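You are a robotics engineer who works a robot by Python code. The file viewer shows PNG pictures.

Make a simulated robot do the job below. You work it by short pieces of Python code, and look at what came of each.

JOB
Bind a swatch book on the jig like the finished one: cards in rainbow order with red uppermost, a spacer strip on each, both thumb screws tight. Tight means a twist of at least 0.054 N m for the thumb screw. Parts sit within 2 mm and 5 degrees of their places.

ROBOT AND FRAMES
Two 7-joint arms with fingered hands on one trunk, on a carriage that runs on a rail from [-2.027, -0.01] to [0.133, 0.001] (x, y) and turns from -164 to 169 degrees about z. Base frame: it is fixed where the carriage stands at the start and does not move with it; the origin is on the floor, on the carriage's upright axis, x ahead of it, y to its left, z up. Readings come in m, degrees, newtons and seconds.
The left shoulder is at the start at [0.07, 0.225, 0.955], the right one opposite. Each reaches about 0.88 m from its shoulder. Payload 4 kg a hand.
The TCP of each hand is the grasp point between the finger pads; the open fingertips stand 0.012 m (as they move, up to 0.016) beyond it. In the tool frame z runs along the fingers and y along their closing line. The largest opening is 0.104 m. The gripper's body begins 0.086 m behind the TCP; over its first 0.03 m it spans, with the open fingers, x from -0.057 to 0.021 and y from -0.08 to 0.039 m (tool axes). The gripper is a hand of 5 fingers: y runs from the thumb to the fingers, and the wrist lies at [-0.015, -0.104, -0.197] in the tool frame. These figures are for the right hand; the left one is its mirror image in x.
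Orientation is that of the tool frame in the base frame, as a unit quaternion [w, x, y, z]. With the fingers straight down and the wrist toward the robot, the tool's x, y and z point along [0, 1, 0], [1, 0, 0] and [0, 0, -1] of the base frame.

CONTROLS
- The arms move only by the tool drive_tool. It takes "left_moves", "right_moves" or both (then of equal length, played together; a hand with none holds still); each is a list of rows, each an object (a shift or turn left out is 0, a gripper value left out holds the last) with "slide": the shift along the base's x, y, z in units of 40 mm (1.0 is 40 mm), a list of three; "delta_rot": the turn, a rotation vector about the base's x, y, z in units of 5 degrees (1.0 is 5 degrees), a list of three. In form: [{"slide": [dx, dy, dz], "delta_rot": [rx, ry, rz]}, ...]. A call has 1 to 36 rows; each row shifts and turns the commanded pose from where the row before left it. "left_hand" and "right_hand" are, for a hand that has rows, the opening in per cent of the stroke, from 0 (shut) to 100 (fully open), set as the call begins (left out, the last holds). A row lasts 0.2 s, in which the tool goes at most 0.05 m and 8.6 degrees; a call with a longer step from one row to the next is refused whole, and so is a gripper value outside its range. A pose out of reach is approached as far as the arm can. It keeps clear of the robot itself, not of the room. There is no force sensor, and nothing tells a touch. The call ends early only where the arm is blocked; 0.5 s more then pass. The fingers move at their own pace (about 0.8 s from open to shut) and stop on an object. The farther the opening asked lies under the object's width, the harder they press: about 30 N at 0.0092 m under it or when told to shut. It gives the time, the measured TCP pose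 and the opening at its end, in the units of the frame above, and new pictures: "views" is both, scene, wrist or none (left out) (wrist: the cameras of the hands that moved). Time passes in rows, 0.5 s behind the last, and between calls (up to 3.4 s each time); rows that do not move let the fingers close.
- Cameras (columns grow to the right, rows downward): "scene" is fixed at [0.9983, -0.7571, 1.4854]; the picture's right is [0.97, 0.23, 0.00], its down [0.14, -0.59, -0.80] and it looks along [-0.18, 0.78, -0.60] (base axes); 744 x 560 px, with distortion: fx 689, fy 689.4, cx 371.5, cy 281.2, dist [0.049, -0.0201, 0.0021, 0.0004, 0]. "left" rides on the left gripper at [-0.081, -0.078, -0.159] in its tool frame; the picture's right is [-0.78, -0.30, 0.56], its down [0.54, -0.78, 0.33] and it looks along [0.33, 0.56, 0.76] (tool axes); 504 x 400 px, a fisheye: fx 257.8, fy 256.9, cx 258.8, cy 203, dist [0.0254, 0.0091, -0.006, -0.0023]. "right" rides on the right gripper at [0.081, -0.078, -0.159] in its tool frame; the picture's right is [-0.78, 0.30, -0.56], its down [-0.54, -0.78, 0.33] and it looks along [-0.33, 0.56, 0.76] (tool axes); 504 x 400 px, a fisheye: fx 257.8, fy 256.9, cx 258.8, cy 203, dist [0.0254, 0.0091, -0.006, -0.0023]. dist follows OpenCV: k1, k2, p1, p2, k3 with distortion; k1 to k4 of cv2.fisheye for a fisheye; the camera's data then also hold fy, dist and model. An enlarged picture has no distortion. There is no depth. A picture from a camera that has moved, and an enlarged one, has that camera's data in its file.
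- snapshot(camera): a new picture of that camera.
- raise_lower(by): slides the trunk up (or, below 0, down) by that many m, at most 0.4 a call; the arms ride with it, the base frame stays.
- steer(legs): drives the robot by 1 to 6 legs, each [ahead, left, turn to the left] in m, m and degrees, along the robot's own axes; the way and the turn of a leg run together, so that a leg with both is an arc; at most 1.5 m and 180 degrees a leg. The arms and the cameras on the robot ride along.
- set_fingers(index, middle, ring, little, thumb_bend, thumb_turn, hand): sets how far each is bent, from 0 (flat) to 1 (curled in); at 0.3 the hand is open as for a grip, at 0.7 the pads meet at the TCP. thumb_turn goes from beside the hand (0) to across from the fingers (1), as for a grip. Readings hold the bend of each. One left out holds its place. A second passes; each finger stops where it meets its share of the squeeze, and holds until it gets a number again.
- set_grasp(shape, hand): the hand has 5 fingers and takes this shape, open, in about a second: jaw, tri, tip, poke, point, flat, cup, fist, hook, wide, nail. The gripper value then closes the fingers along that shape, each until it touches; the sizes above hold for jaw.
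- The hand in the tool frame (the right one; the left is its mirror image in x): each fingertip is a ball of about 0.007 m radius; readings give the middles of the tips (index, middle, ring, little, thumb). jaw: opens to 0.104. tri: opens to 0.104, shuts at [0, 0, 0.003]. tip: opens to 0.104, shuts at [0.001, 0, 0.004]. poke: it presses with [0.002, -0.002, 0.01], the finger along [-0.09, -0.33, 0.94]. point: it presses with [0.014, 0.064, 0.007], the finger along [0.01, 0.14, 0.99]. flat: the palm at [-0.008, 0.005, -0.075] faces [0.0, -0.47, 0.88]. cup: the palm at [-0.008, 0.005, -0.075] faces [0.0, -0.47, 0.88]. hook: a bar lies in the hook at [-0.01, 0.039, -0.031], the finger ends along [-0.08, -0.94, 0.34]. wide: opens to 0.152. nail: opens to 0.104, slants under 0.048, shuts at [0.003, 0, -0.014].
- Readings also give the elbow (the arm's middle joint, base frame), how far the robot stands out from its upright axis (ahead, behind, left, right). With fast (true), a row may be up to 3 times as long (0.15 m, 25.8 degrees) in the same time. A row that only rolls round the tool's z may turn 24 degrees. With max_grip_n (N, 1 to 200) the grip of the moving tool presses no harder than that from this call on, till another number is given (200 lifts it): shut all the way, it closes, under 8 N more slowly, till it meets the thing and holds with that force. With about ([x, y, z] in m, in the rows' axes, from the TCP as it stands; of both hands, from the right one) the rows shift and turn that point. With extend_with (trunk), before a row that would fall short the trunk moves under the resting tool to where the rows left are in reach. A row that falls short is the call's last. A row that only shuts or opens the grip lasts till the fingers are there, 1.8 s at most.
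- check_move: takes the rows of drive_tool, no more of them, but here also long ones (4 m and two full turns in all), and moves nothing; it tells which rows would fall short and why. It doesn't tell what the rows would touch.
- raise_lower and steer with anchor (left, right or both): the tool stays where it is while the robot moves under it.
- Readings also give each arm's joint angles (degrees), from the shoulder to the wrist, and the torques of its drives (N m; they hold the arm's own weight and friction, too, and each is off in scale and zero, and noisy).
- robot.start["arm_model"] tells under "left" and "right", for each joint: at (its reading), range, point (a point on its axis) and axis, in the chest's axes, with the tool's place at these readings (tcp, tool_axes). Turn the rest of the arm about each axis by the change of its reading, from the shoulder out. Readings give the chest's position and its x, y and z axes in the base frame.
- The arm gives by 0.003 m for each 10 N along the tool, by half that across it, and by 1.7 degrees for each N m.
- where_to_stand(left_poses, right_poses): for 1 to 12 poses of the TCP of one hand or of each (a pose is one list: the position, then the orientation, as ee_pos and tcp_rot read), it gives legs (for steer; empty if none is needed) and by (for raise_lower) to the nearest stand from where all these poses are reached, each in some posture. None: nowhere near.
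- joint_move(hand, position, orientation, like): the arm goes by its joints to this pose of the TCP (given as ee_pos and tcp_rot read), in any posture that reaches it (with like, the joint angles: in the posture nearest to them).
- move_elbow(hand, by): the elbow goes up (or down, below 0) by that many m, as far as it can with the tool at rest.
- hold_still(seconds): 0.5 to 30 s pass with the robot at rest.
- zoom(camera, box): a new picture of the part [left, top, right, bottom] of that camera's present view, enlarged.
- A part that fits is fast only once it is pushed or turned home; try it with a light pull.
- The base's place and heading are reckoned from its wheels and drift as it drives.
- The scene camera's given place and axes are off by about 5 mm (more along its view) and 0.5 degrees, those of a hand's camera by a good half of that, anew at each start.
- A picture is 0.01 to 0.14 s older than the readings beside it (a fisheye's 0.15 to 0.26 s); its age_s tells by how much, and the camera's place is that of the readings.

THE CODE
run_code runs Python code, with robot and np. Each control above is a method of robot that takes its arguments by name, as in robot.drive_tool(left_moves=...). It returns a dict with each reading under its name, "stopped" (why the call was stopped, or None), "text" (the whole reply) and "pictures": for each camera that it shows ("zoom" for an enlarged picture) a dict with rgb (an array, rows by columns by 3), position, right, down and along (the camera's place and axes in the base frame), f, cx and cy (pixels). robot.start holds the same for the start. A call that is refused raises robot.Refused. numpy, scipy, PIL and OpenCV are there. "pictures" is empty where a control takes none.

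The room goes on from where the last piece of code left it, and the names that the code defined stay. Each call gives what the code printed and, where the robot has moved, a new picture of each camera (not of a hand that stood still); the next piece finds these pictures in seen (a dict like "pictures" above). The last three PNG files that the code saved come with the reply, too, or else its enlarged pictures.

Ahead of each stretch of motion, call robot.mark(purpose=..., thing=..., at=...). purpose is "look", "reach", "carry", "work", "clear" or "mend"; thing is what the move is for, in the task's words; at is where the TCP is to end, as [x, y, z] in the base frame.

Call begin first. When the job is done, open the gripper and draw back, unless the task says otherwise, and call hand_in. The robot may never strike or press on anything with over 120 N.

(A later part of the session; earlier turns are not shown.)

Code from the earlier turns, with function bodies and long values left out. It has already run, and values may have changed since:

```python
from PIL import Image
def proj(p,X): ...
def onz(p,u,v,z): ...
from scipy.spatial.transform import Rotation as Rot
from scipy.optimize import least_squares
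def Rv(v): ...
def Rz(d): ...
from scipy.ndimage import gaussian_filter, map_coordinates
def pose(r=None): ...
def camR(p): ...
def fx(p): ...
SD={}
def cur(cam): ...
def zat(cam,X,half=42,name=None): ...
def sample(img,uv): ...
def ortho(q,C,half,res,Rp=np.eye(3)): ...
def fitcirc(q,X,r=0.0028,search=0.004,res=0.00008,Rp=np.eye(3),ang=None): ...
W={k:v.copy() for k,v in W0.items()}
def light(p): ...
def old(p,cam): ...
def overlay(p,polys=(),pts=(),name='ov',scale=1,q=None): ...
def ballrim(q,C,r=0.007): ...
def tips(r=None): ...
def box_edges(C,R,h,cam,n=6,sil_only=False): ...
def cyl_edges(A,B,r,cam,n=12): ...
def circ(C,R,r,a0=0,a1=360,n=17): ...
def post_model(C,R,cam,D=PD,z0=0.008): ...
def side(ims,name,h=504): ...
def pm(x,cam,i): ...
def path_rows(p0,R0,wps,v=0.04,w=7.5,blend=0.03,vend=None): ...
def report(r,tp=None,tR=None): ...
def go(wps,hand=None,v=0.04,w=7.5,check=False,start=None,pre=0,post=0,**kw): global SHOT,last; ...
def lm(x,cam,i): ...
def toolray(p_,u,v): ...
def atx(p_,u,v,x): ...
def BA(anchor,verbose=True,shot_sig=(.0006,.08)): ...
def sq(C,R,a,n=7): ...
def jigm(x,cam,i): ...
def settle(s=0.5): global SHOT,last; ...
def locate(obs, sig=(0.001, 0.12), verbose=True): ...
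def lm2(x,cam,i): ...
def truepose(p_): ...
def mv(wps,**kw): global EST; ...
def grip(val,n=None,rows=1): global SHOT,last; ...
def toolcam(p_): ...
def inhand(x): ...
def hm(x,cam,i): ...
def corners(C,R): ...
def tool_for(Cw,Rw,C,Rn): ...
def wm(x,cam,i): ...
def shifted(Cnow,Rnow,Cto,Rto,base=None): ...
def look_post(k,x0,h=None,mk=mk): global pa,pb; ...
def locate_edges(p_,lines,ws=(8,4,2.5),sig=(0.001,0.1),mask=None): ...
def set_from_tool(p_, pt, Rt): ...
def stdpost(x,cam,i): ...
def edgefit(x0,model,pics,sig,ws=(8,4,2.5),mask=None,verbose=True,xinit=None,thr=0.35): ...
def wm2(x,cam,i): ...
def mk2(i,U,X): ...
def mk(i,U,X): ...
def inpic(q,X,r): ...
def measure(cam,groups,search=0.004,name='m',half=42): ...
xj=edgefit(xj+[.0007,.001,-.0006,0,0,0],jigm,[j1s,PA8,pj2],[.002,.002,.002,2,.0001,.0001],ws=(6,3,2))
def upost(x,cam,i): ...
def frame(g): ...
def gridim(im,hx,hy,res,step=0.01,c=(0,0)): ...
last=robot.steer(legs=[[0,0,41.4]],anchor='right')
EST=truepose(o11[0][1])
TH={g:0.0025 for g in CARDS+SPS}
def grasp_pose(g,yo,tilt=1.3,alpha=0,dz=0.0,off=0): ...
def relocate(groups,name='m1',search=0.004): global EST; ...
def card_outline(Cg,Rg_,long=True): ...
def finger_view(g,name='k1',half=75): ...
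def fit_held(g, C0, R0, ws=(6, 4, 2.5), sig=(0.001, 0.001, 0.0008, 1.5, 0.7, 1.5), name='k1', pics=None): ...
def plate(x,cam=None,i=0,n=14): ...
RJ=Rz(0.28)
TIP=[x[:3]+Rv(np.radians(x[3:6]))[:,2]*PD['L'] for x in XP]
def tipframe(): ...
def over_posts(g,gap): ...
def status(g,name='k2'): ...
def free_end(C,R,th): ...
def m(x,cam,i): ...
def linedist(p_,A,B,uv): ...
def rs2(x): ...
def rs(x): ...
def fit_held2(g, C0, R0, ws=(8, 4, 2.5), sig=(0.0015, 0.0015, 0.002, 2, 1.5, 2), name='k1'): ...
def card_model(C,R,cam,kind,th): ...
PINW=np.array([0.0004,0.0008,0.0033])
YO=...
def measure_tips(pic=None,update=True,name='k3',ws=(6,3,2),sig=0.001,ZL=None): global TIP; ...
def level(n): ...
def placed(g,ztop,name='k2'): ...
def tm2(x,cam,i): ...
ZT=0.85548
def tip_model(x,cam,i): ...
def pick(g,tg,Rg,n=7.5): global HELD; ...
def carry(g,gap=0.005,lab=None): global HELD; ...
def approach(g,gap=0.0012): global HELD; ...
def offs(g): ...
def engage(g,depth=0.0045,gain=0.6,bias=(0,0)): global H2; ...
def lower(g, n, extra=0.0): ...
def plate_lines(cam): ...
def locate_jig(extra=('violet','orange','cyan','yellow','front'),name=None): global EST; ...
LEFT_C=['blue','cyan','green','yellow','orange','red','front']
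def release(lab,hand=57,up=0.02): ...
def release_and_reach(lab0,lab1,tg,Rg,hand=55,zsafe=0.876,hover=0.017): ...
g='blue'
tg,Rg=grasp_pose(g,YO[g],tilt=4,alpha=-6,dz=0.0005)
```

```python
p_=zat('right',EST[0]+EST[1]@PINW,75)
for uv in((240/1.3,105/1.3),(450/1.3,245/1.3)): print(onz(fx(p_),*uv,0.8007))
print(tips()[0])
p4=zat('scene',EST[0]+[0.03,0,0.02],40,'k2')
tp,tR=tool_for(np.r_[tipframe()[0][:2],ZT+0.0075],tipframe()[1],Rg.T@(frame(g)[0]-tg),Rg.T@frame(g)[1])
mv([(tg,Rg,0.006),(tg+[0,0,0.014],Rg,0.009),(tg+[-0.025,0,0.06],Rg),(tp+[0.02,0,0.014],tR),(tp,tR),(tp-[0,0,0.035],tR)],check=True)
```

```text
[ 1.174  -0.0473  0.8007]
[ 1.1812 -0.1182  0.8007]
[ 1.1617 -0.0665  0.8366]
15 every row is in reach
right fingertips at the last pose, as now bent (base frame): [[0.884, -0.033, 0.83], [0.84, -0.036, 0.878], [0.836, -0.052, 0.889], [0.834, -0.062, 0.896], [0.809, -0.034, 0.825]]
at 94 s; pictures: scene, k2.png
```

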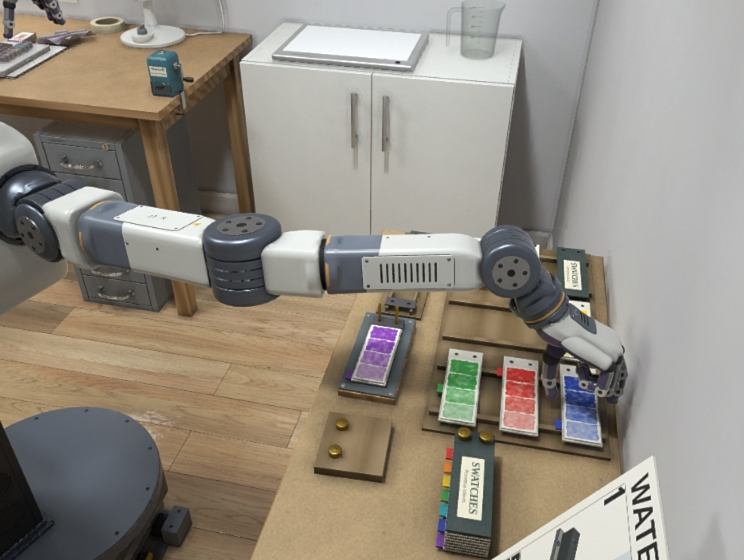

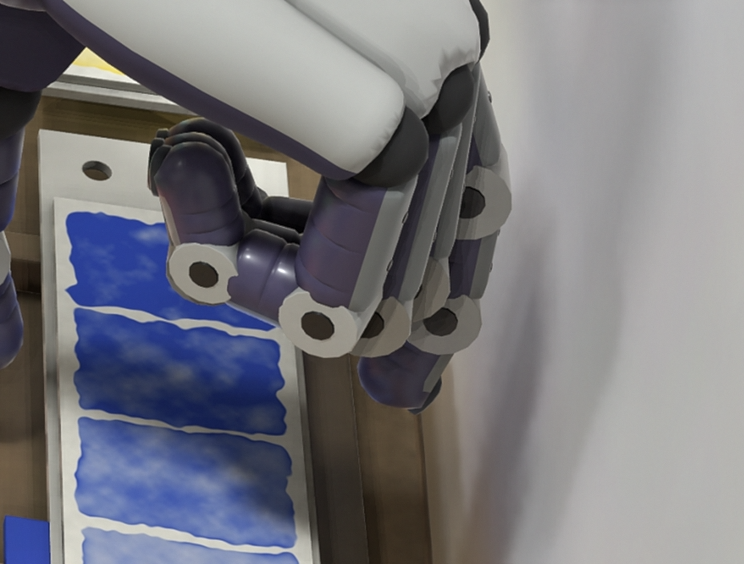

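```python
def locate_jig(name=None):
    global EST
    P_=cur('right'); SD.setdefault(P_['shot'],np.zeros(6))
    o=measure('right',['rivFL','rivFR'],0.004,name)
    if o: locate(o,verbose=False,sig=(0.0015,0.1))
    p1=zat('right',xj[:3]+RJ@[-0.025,0.0,0],50); p2=zat('right',xj[:3]+RJ@[0.02,0.022,0],50)
    q=fx(p1); c0=q['position']; L=plate_lines(c0)
    L+=[circ(W[k],RJ,0.0029,0,345,16) for k in('rivFL','rivFR') if k in [t[0] for t in o]]
    def m(x,cam,i): Rr=Rv(np.radians(x[3:])); return [(l-c0)@Rr.T+c0+x[:3] for l in L]
    x=edgefit(np.zeros(6),m,[p1,p2],[0.0006]*3+[0.05,0.05,0.15],ws=(4,3,2),verbose=False)
    Rr=Rv(np.radians(x[3:])); Rc=camR(q); SD[P_['shot']]=SD[P_['shot']]+np.r_[Rc.T@(-Rr.T@x[:3]),Rc.T@(-np.radians(x[3:]))]
    pt,Rt=truepose(p1)
    print('n',len(o),'refine',(x[:3]*1e3).round(2),x[3:].round(2),'true-est mm',((pt-EST[0])*1e3).round(1),np.degrees(Rot.from_matrix(Rt@EST[1].T).as_rotvec()).round(2),'true-read',((pt-pose()[0])*1e3).round(1)); EST=(pt,Rt)
LEFT_C.remove(g); pick(g,tg,Rg); carry(g)
```

```text
t95.0 pos [ 1.1264 -0.0672  0.8215] err mm [1.4 1.9 1.3] deg [ 0.27 -0.14 -0.16] w 0.0603 stopped None 
 q [-4.8, 96.9, -2.1, 28.3, -92.4, 52.8, -170.7] chest z 0.9537 tips [-0.0004, 0.0372, 0.0042] [-0.0002, -0.0376, 0.0036]
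t96.5 pos [ 1.1267 -0.0684  0.8233] err mm [1.7 0.7 3.1] deg [ 0.11 -0.3  -0.15] w 0.0423 stopped None 
 q [-4.5, 96.9, -2.3, 28.3, -92.6, 52.7, -170.6] chest z 0.9542 tips [0.0008, 0.027, 0.004] [0.0002, -0.0303, 0.0029]
t99.8 pos [ 0.8464 -0.0337  0.8652] err mm [ 1.4 -1.  -0.3] deg [ 0.07 -0.12 -0.07] w 0.0349 stopped None 
 q [56.4, 138.3, -63.4, 117.1, -106.6, 63.9, -116.5] chest z 0.9536 tips [0.0011, 0.0232, 0.0034] [0.0008, -0.0264, 0.0032]
n 2 refine [ 0.   -0.01  0.  ] [-0.   -0.   -0.02] true-est mm [ 0.6 -1.   0.6] [ 0.17  0.1  -0.11] true-read [-0.8 -0.1  0.6]
edges [(28, 84), (25, 36), (28, 48)] med 0.7
held: pitch seen 22.39 shift mm [ 2.67  1.28 -2.21] deg [-1.15  0.72  0.46]
hole bottom - tip mm [3.38 0.14 3.73] [3.35 0.3  3.36] tilt [-0.99  0.81  0.36]
at 100 s; pictures: scene, right, k1.png, k2.png
```

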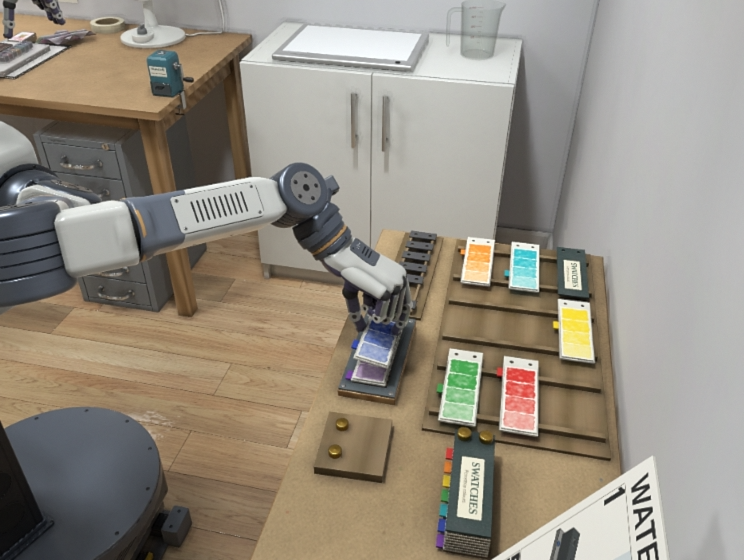

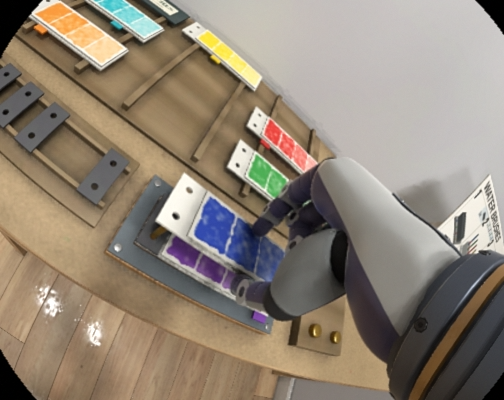

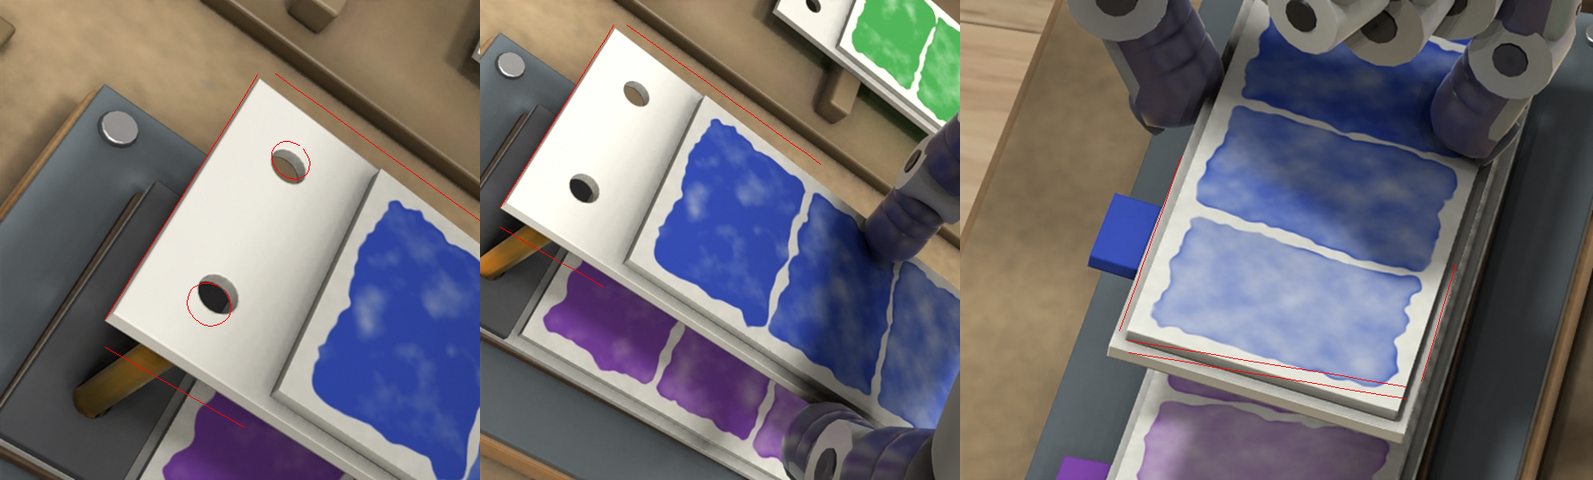

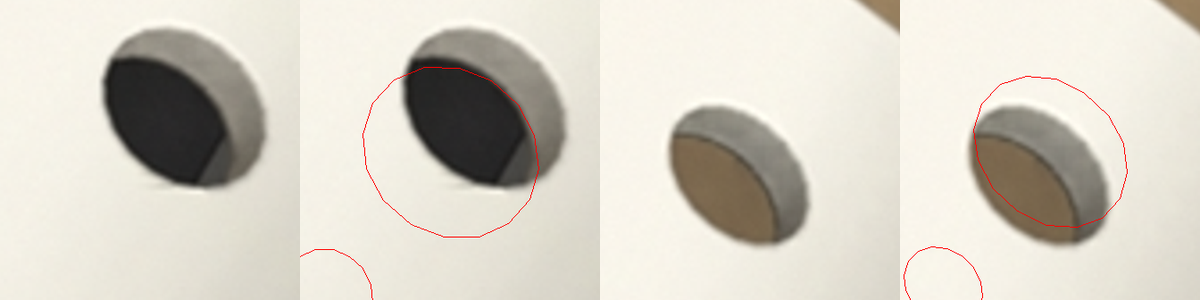

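```python
T=tips()
pA=zat('scene',T[0]+[-0.02,-0.02,0],30,'k1'); pB=zat('right',EST[0]+EST[1]@np.array([0.02,0,0.003]),62); Image.fromarray(pB['rgb']).resize((1008,1008),Image.BICUBIC).save('k2.png')
pC=zat('scene',np.r_[xj[:2]+[0,-0.10],0.86],30,'k3')
pD=zat('right',np.r_[xj[:2],0.86],45)
```

```text
at 100 s; pictures: k1.png, k2.png, k3.png
```

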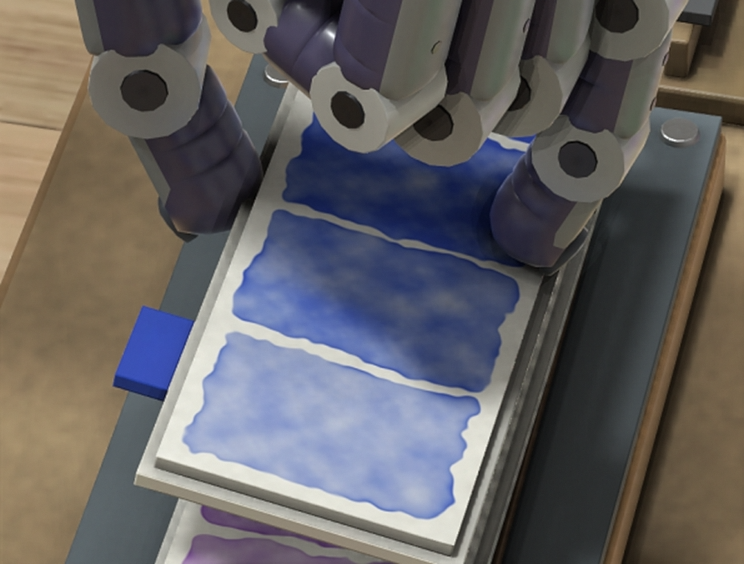

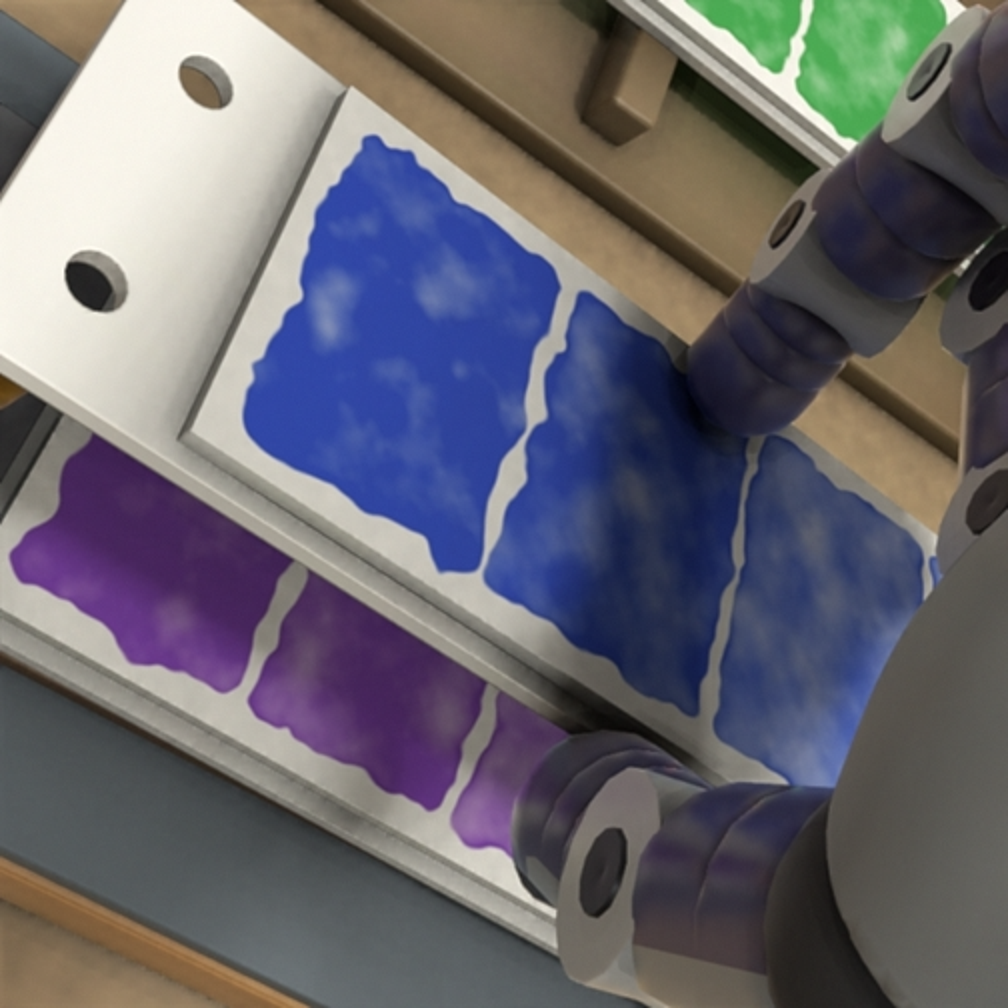

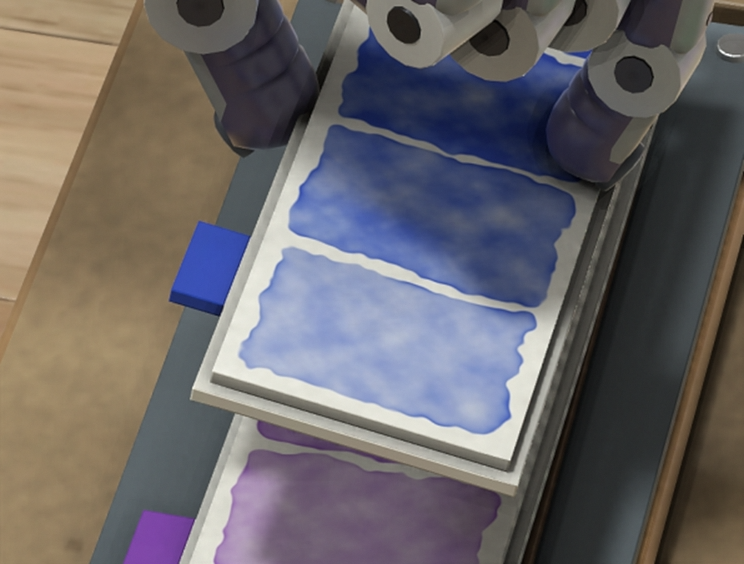

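```python
Cg,Rg_=frame(g); H0=(Rg.T@(Cg-tg),Rg.T@Rg_); C1,R1=EST[0]+EST[1]@H0[0],EST[1]@H0[1]
def rs(x):
    C,R=C1+x[:3],R1@Rv(np.radians(x[3:])); r=[]
    for p_,loc,uv in ((pC,[-.024,-.13,0],(191,387)),(pC,[.024,-.13,0],(516,485)),(pC,[-.022,-.128,.0025],(211,372)),(pC,[.022,-.128,.0025],(510,462)),(pB,[-.013,0,0],(48,140.5)),(pB,[.013,0,0],(102.7,41)),(pB,[.022,-.012,.0025],(175,43.5)),(pB,[-.022,-.012,.0025],(95,215))):
        r+=list(proj(fx(p_),C+R@loc)[0]-uv)
    return np.array(r)
s=least_squares(rs,np.zeros(6),x_scale=[.001]*3+[1]*3); print(s.x,s.fun.round(1))
C,R=C1+s.x[:3],R1@Rv(np.radians(s.x[3:])); HELD=(EST[1].T@(C-EST[0]),EST[1].T@R)
HELD=fit_held2(g,*HELD,ws=(4,2.5)); status(g,name=None)
C,R=EST[0]+EST[1]@HELD[0],EST[1]@HELD[1]
for i in(0,4): print('ball in card frame',R.T@(EST[0]+EST[1]@(np.array(last['right_fingertips'][i])+[0,0.0008,0])-C))
for t in TIP: print('tip in card frame',R.T@(t-C))
print(last['right_width'],last['right_bend'])
```

```text
[ 0.0045  0.0006 -0.0045  0.2011  9.3637 -1.0825] [ 0.3  1.3  0.4  1.5  0.1 -1.3 -0.8 -1.4 -0.2  0.4 -0.1  0.4  0.1 -0.7  0.2 -0.3]
edges [(76, 84), (36, 36), (46, 48)] med 0.36
held: pitch seen 26.02 shift mm [0.06 0.11 0.18] deg [ 0.15  0.2  -0.02]
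hole bottom - tip mm [ 5.1  -0.06  3.62] [ 4.71 -0.59 -0.75] tilt [ 0.46  9.67 -1.2 ]
Traceback (most recent call last):
  File "code90", line 10, in <module>
    HELD=fit_held2(g,*HELD,ws=(4,2.5)); status(g,name=None)
                                        ~~~~~~^^^^^^^^^^^^^
  File "code65", line 12, in status
    side(ims,name,h=300); return out
    ~~~~^^^^^^^^^^^^^^^^
  File "code19", line 56, in side
    S.save(name+'.png')
           ~~~~^~~~~~~
TypeError: unsupported operand type(s) for +: 'NoneType' and 'str'
at 100 s; pictures: k1.png
```

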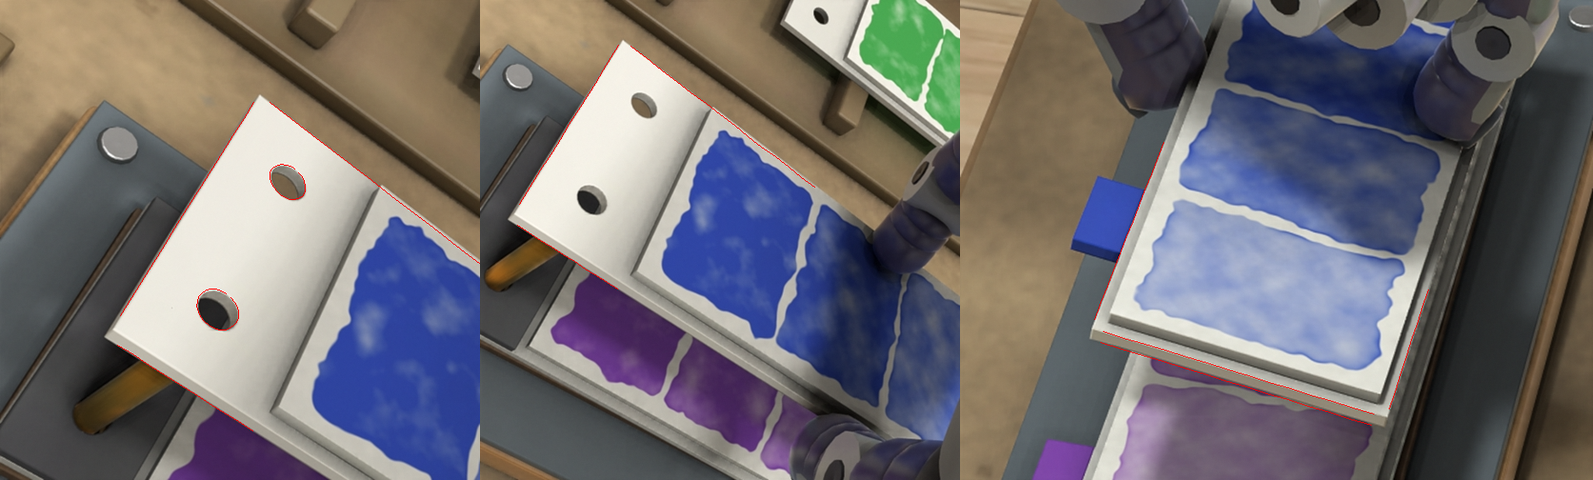

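```python
C,R=EST[0]+EST[1]@HELD[0],EST[1]@HELD[1]
for i in(0,4): print('ball in card frame',R.T@(EST[0]+EST[1]@(np.array(last['right_fingertips'][i])+[0,0.0008,0])-C))
for t in TIP: print('tip in card frame',R.T@(t-C))
print(last['right_width'],last['right_bend'])
T=EST[0]+(np.array(last['right_fingertips'])+[0,0.0008,0])@EST[1].T
pp=[C+R@np.array(v) for v in([.022,-.012,.0025],[.022,-.128,.0025])]
side([overlay(p_,[ballrim(fx(p_),T[0],.007),ballrim(fx(p_),T[4],.008),pp]+card_outline(C,R),name=None,scale=1.3) for p_ in(pA,pB)],'k1',h=700)
pE=zat('right',np.r_[xj[:2]+[-0.013,0],0.84],42)
overlay(pE,cyl_edges(np.r_[TIP[0][:2],0.824],TIP[0],0.0025,fx(pE)['position'])+cyl_edges(np.r_[TIP[1][:2],0.824],TIP[1],0.0025,fx(pE)['position']),name='k2',scale=1.5);
```

```text
ball in card frame [ 0.0187 -0.0629  0.0086]
ball in card frame [-0.0296 -0.0645 -0.0028]
tip in card frame [-0.0174 -0.     -0.0069]
tip in card frame [ 0.0082  0.0005 -0.0026]
0.0349 [0.58, 1.0, 1.0, 1.0, 0.55, 1.0]
at 100 s; pictures: k1.png, k2.png
```

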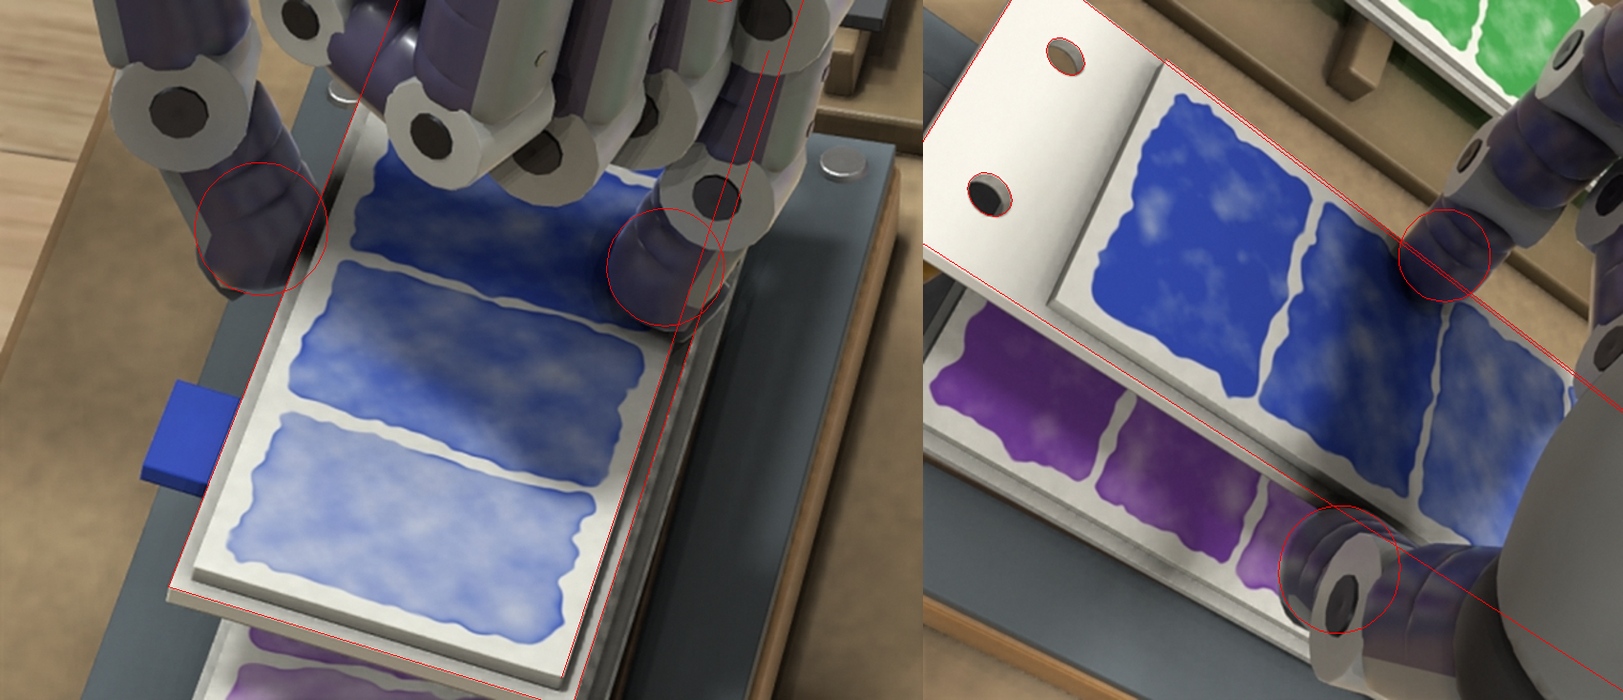

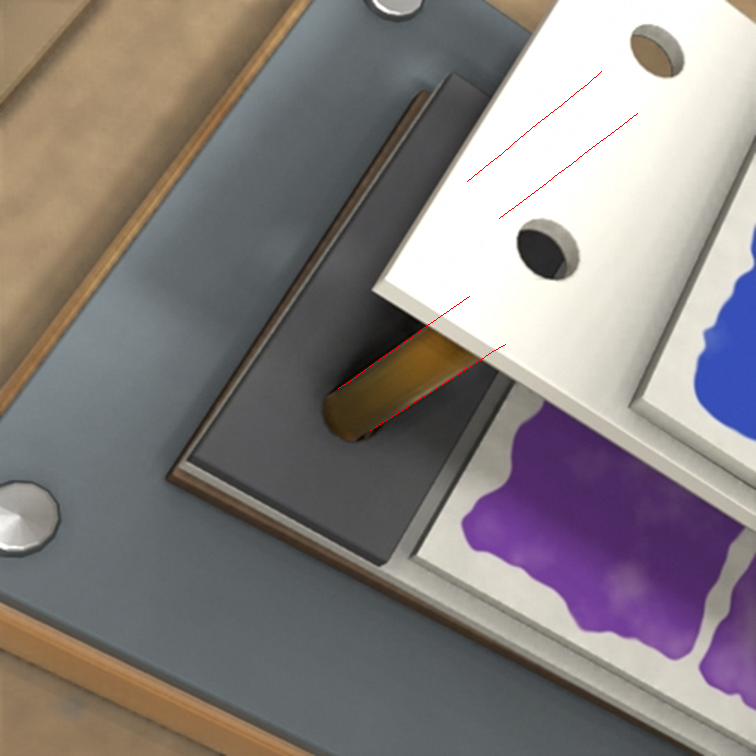

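```python
robot.mark(purpose='mend',thing='blue card',at=[0.838,-0.033,0.868])
tp,tR=over_posts(g,0.004)
mv([(EST[0]+[0,0,0.004],None,0.003),(tp,tR,0.003)],w=3,post=1); settle()
locate_jig(); HELD=fit_held2(g,*HELD); status(g)
```

```text
t101.9 pos [ 0.8415 -0.0332  0.868 ] err mm [ 1.   0.2 -0.3] deg [-0.37 -0.36 -0.15] w 0.0352 stopped None 
 q [59.7, 140.9, -67.1, 125.3, -121.2, 61.8, -107.1] chest z 0.9549 tips [0.0011, 0.0232, 0.0034] [0.0008, -0.0264, 0.0032]
n 2 refine [-0.03 -0.03  0.13] [ 0.01 -0.    0.04] true-est mm [ 0.   0.1 -1.4] [-0.08  0.01 -0.06] true-read [-1.1  0.1 -1.1]
edges [(74, 84), (28, 36), (25, 48)] med 0.51
held: pitch seen 25.41 shift mm [ 0.17  0.66 -1.11] deg [-1.02  1.12 -1.67]
hole bottom - tip mm [0.23 1.11 1.71] [0.2  0.32 1.2 ] tilt [-1.1   1.13 -1.73]
at 102 s; pictures: scene, right, k1.png, k2.png
```

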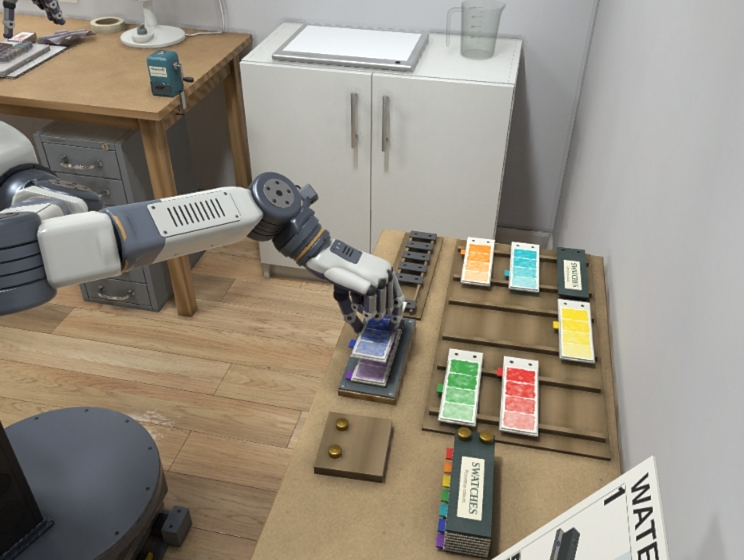

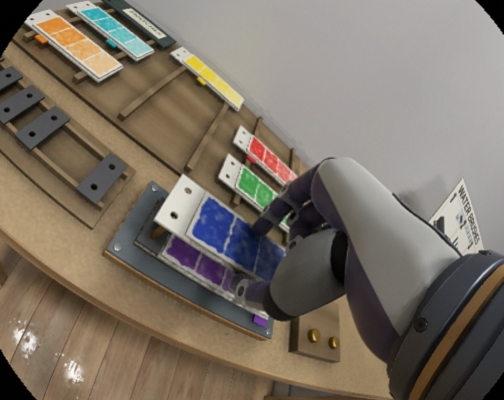

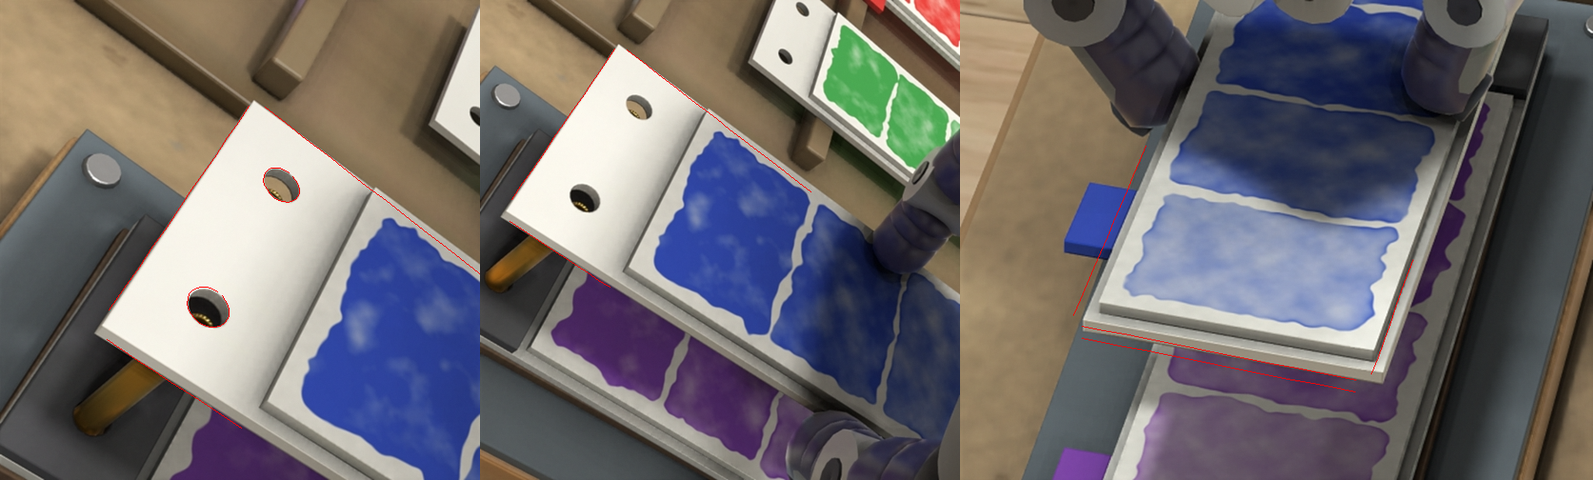

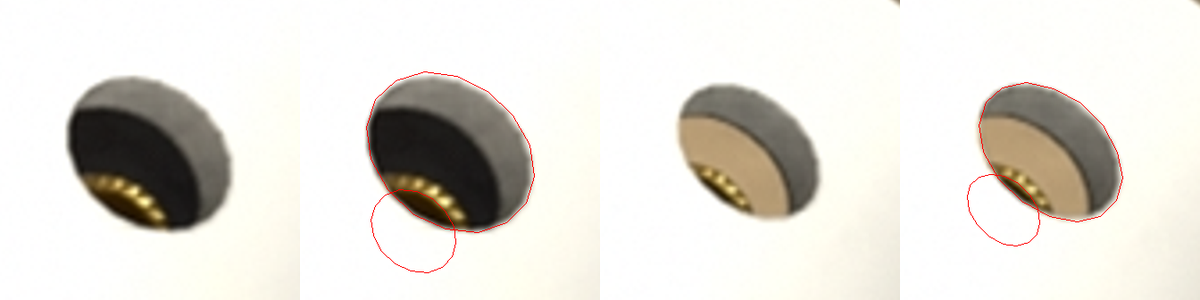

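```python
def card_model(C,R,cam,kind,th,steep=False):
    out=[circ(C+R@[s*0.013,0,0],R,0.00290,0,345,24) for s in(-1,1)]
    def seg(a,b,n): return C+np.linspace(a,b,n)@R.T
    if kind=='sp': out+=[seg([-.020,.01,0],[.022,.01,0],12),seg([-.012,-.01,0],[.022,-.01,0],10)]
    elif kind=='cover': out+=[seg([-.022,.01,0],[.022,.01,0],12),seg([.024,.008,0],[.024,-.042,0],14),seg([-.024,.008,-th],[-.024,-.045,-th],10)]
    else: out+=[seg([-.022,.01,0],[.022,.01,0],12),seg([.024,.008,0],[.024,-.009,0],6),seg([.022,-.015,.0025],[.022,-.042,.0025],8) if steep else seg([.024,-.015,0],[.024,-.042,0],8),seg([-.024,.008,-th],[-.024,-.012,-th],10)]
    return out
def free_end(C,R,th,card=False):
    def seg(a,b,n): return C+np.linspace(a,b,n)@R.T
    L=[seg([-.022,-.13,0],[.022,-.13,0],14),seg([-.022,-.13,-th],[.022,-.13,-th],14),seg([-.024,-.128,0],[-.024,-.085,0],12),seg([.024,-.128,0],[.024,-.10,0],8)]
    if card: L+=[seg([-.021,-.128,.0025],[.021,-.128,.0025],14),seg([-.021,-.128,0],[.021,-.128,0],14),seg([.022,-.126,.0025],[.022,-.10,.0025],8)]
    return L
def edge_score(q,g,L):
    U=[];N=[]
    for poly in L:
        uv=proj(q,poly); t=np.gradient(uv,axis=0); t/=np.linalg.norm(t,axis=1)[:,None]+1e-9; U.append(uv); N.append(np.c_[-t[:,1],t[:,0]])
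    U=np.vstack(U);N=np.vstack(N); d=0
    for k in range(3): d=d+(sample(g[...,k],U+1.5*N)-sample(g[...,k],U-1.5*N))**2
    return np.mean(d**0.25)
def fit_held2(g,C0,R0,ws=(3.5,2.5),sig=(0.0015,0.0015,0.002,2,1.5,2),name='k1',span=3):
    kind='sp' if g.startswith('sp') else ('cover' if g in('front','back') else 'card'); th=TH[g]
    pt,Rt=EST; C1,R1=pt+Rt@C0,Rt@R0
    p1=zat('right',C1,45); ps_=[p1]
    if kind!='sp': ps_+=[zat('right',C1+R1@[0,-0.028,0],62),zat('scene',C1+R1@[0,-0.10,0],28)]
    else: ps_+=[zat('scene',C1+R1@[0,-0.006,0],26)]
    q=fx(p1); hs=[fitcirc(q,C1+R1@[s*0.013,0,0],0.0029,0.0045,Rp=R1) for s in(-1,1)]
    d=R1.T@(hs[1][0]-hs[0][0]); xi=np.r_[R1.T@((hs[0][0]+hs[1][0])/2-C1),0,0,np.degrees(np.arctan2(d[1],d[0]))]
    l=R1.T@(q['position']-C1); steep=(0.022-l[0])/l[2]>0.8
    def P_(x): return C1+R1@x[:3],R1@Rv(np.radians(x[3:]))
    def m(x,cam,i):
        C,R=P_(x); L=card_model(C,R,cam,kind,th,steep)
        if kind=='sp':
            def seg(a,b,n): return C+np.linspace(a,b,n)@R.T
            return L if i==0 else [seg([-.021,-.01,0],[.021,-.01,0],16),seg([-.021,-.01,-th],[.021,-.01,-th],16),seg([-.024,-.0098,-.0004],[-.024,-.0098,-th+.0004],3),seg([.024,-.0098,-.0004],[.024,-.0098,-th+.0004],3)]
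        return L if i==0 else (L[2:] if i==1 else free_end(C,R,th,kind=='card'))
    if kind!='sp':
        xi=edgefit(np.zeros(6),m,ps_[:2],sig,ws=(5,3),xinit=xi,thr=0.2,verbose=False)
        qs=fx(ps_[2]); gs=gaussian_filter(np.sqrt(ps_[2]['rgb'].astype(float)+4),(1.2,1.2,0)); best=(-1,None)
        for dp in np.arange(-span,span+.01,0.12):
            for dy in np.arange(-2,2.01,0.2):
                y=xi+[0,0,0,dp,0,dy]; s=edge_score(qs,gs,m(y,qs['position'],2))
                if s>best[0]: best=(s,y)
        xi=best[1]; ws=(5,)+tuple(ws)
    else: ws=(8,)+tuple(ws)
    x=edgefit(np.zeros(6),m,ps_,sig,ws=ws,xinit=xi,thr=0.2)
    print('held: pitch seen',round(np.linalg.norm(d)*1e3,2),'shift mm',(x[:3]*1e3).round(2),'deg',x[3:].round(2))
    if name: side([overlay(p_,m(x,fx(p_)['position'],i),name=None) for i,p_ in enumerate(ps_)],name,h=480)
    C,R=P_(x); return Rt.T@(C-pt),Rt.T@R
HELD=fit_held2(g,*HELD); HELD=fit_held2(g,*HELD); status(g)
```

```text
edges [(81, 84), (36, 36), (73, 84)] med 0.33
held: pitch seen 26.03 shift mm [ 1.38 -0.21 -1.54] deg [-1.64 -0.72  0.27]
edges [(81, 84), (36, 36), (75, 84)] med 0.32
held: pitch seen 26.05 shift mm [ 0.02  0.01 -0.02] deg [ 0.04 -0.01  0.01]
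hole bottom - tip mm [ 1.62  0.7  -0.05] [ 1.59  0.04 -0.22] tilt [-2.71  0.41 -1.43]
at 102 s; pictures: k1.png, k2.png
```

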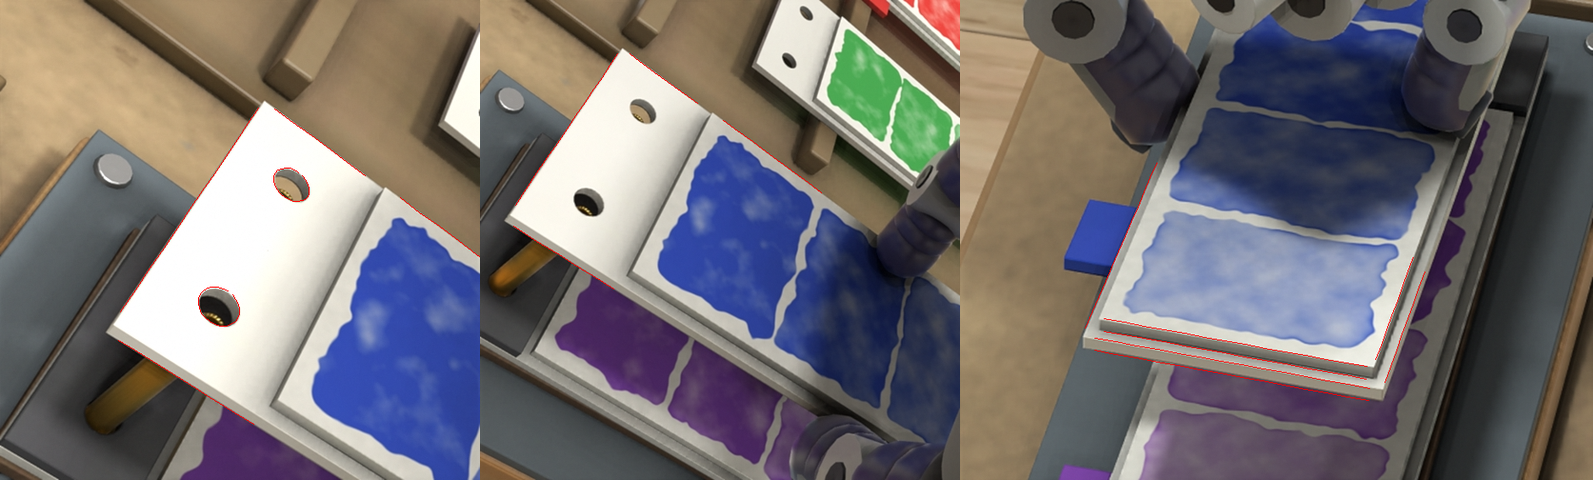

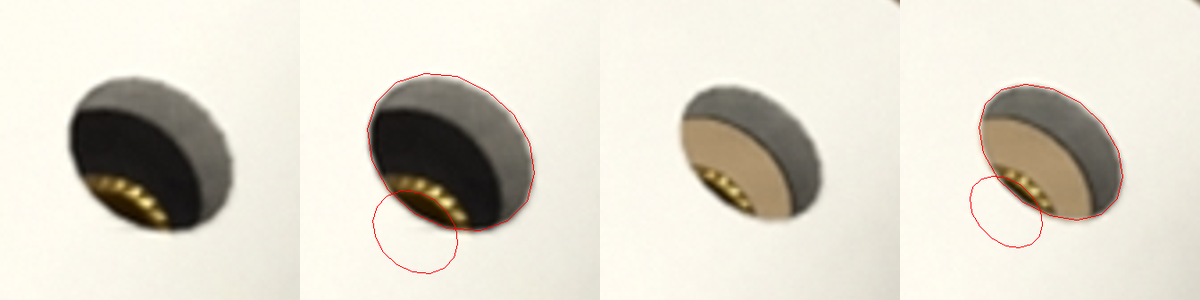

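```python
C,R=EST[0]+EST[1]@HELD[0],EST[1]@HELD[1]; Cb=C+R@[0,0,-TH[g]]
tp,tR=shifted(Cb,np.eye(3),np.r_[tipframe()[0][:2],Cb[2]]+[0.0001,0,0],Rz(1.3))
mv([(tp,tR,0.0008),(tp-[0,0,0.005],tR,0.002)],w=0.7,post=1); settle()
locate_jig(); HELD=fit_held2(g,*HELD,span=7); status(g)
```

```text
t103.9 pos [ 0.8412 -0.0331  0.8637] err mm [0.7 0.7 1.7] deg [-0.18 -0.28  0.42] w 0.0352 stopped None 
 q [63.9, 140.3, -68.4, 125.2, -121.5, 62.7, -110.8] chest z 0.9508 tips [0.0011, 0.0232, 0.0034] [0.0019, -0.0273, 0.0028]
n 2 refine [-0.07 -0.07  0.06] [ 0.   -0.    0.05] true-est mm [0.2 0.  0.4] [-0.13 -0.07  0.32] true-read [-0.4 -0.5 -1.4]
edges [(73, 84), (36, 36), (72, 84)] med 0.29
held: pitch seen 25.06 shift mm [ 0.45 -0.09 -4.19] deg [-3.32  0.25 -0.38]
hole bottom - tip mm [ 0.41 -0.35 -8.92] [ 0.39 -0.45 -9.17] tilt [-6.18  0.52 -0.19]
at 104 s; pictures: scene, right, k1.png, k2.png
```

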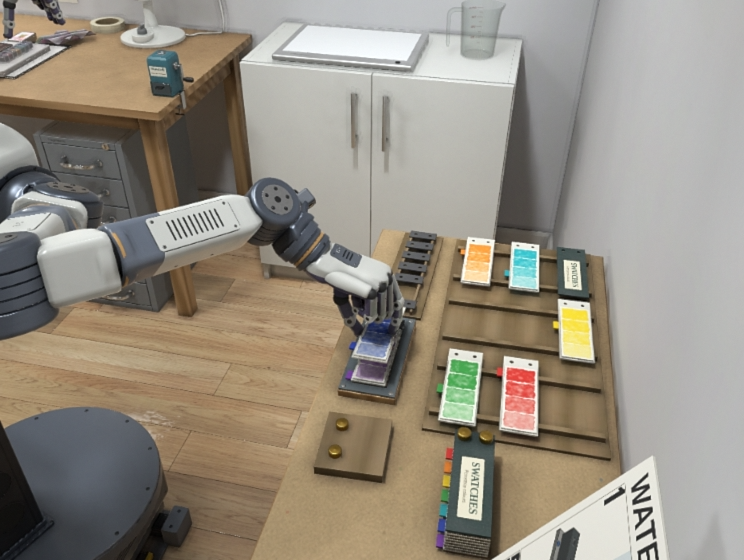

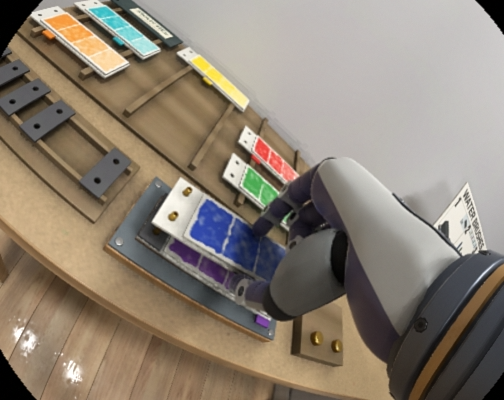

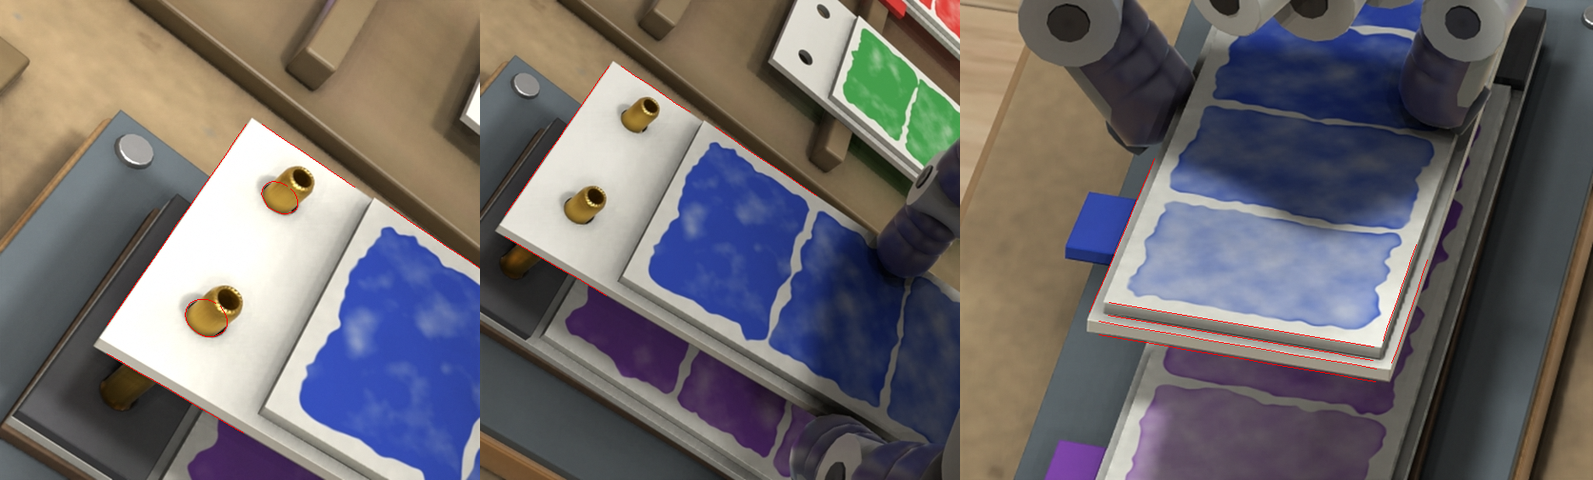

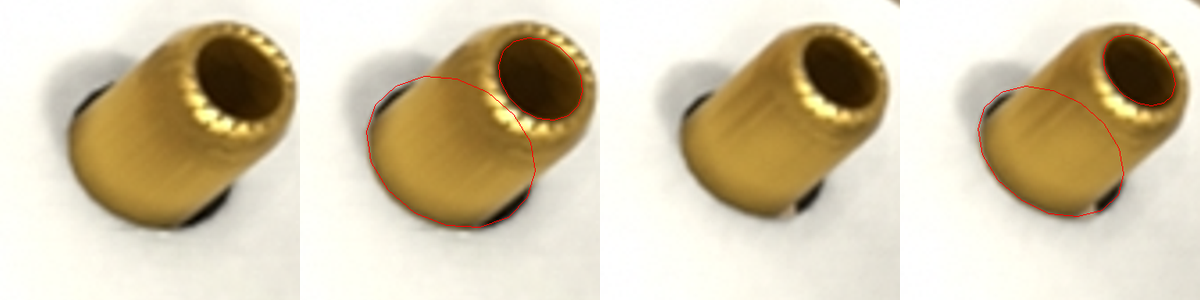

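```python
robot.mark(purpose='carry',thing='blue card',at=(EST[0]-[0,0,0.027]).round(4).tolist())
C,R=EST[0]+EST[1]@HELD[0],EST[1]@HELD[1]; zp=(C+R@[0,-0.0635,-TH[g]])[2]; dz=level(2)+0.003-zp; print(dz)
mv([(EST[0]+[-0.0003,0.0001,dz],None,0.005)],post=1)
side([Image.fromarray(zat('right',np.r_[xj[:2],0.835],60)['rgb']),Image.fromarray(zat('scene',np.r_[xj[:2]+[0,-0.08],0.83],40)['rgb'])],'k1',h=500)
```

```text
-0.02702449735531376
t106.6 pos [ 0.8406 -0.0334  0.8413] err mm [0.2 0.3 6. ] deg [ 0.14 -0.69 -0.02] w 0.0 stopped None 
 q [64.5, 139.5, -72.6, 126.2, -126.3, 61.3, -107.2] chest z 0.9523 tips [0.0016, 0.0048, 0.0037] [-0.0013, -0.0081, 0.0018]
at 107 s; pictures: scene, right, k1.png
```

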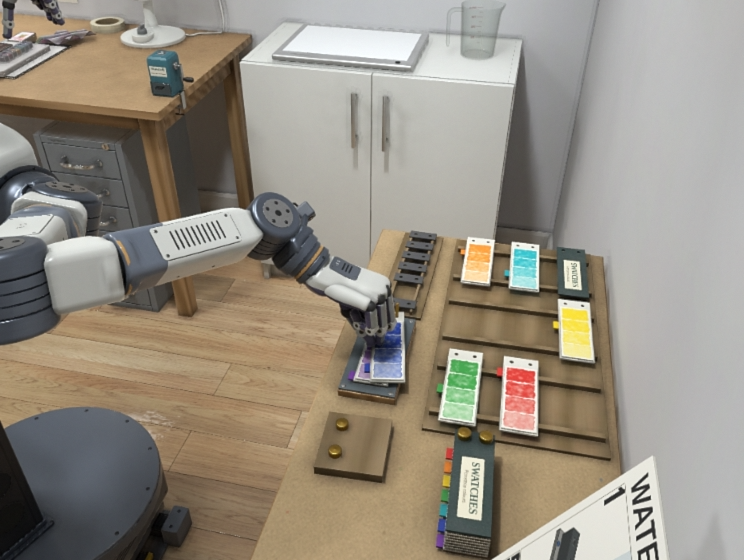

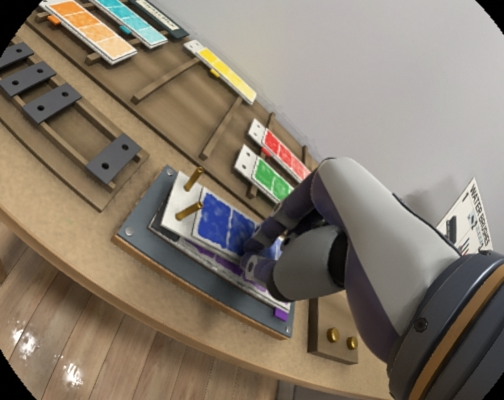

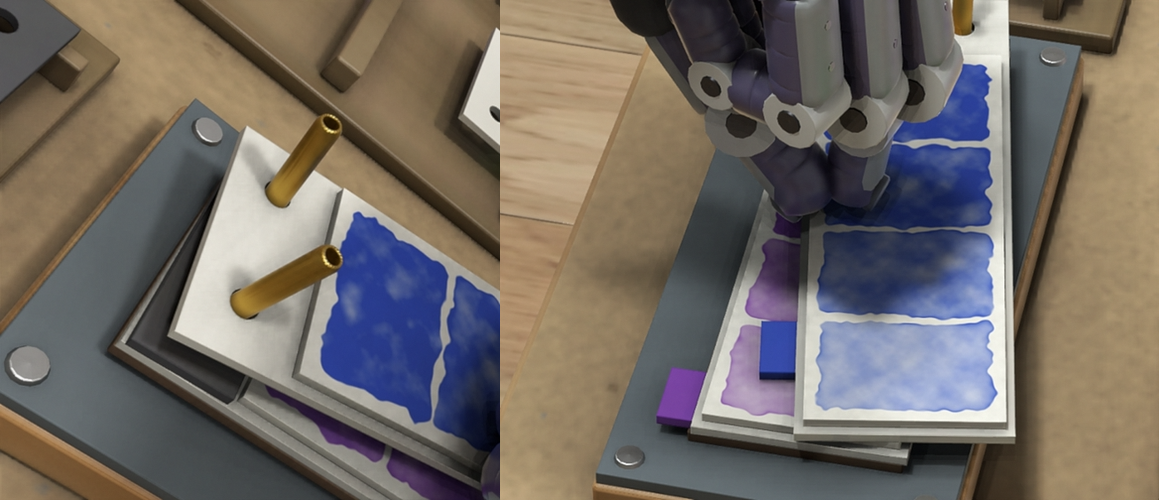

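```python
locate_jig()
pA=zat('scene',np.r_[xj[:2],0.84],30,'k1'); pB=zat('right',np.r_[xj[:2],0.835],52)
overlay(pB,[np.array([np.r_[t[:2],0.8153],t]) for t in TIP]+[circ(t,np.eye(3),0.002) for t in TIP],name='k2',scale=2)
pC=zat('scene',np.r_[xj[:2]+[0.01,-0.09],0.825],32,'k3')
print(last['right_joint torques'])
```

```text
n 2 refine [-0.13  0.03  0.23] [0.01 0.   0.01] true-est mm [0.1 0.4 6.2] [ 0.22 -0.41 -0.01] true-read [-0.1  0.1  0.2]
[-6.86, 2.99, 2.41, 0.47, 0.55, 0.27, 0.14]
at 107 s; pictures: k1.png, k2.png, k3.png
```

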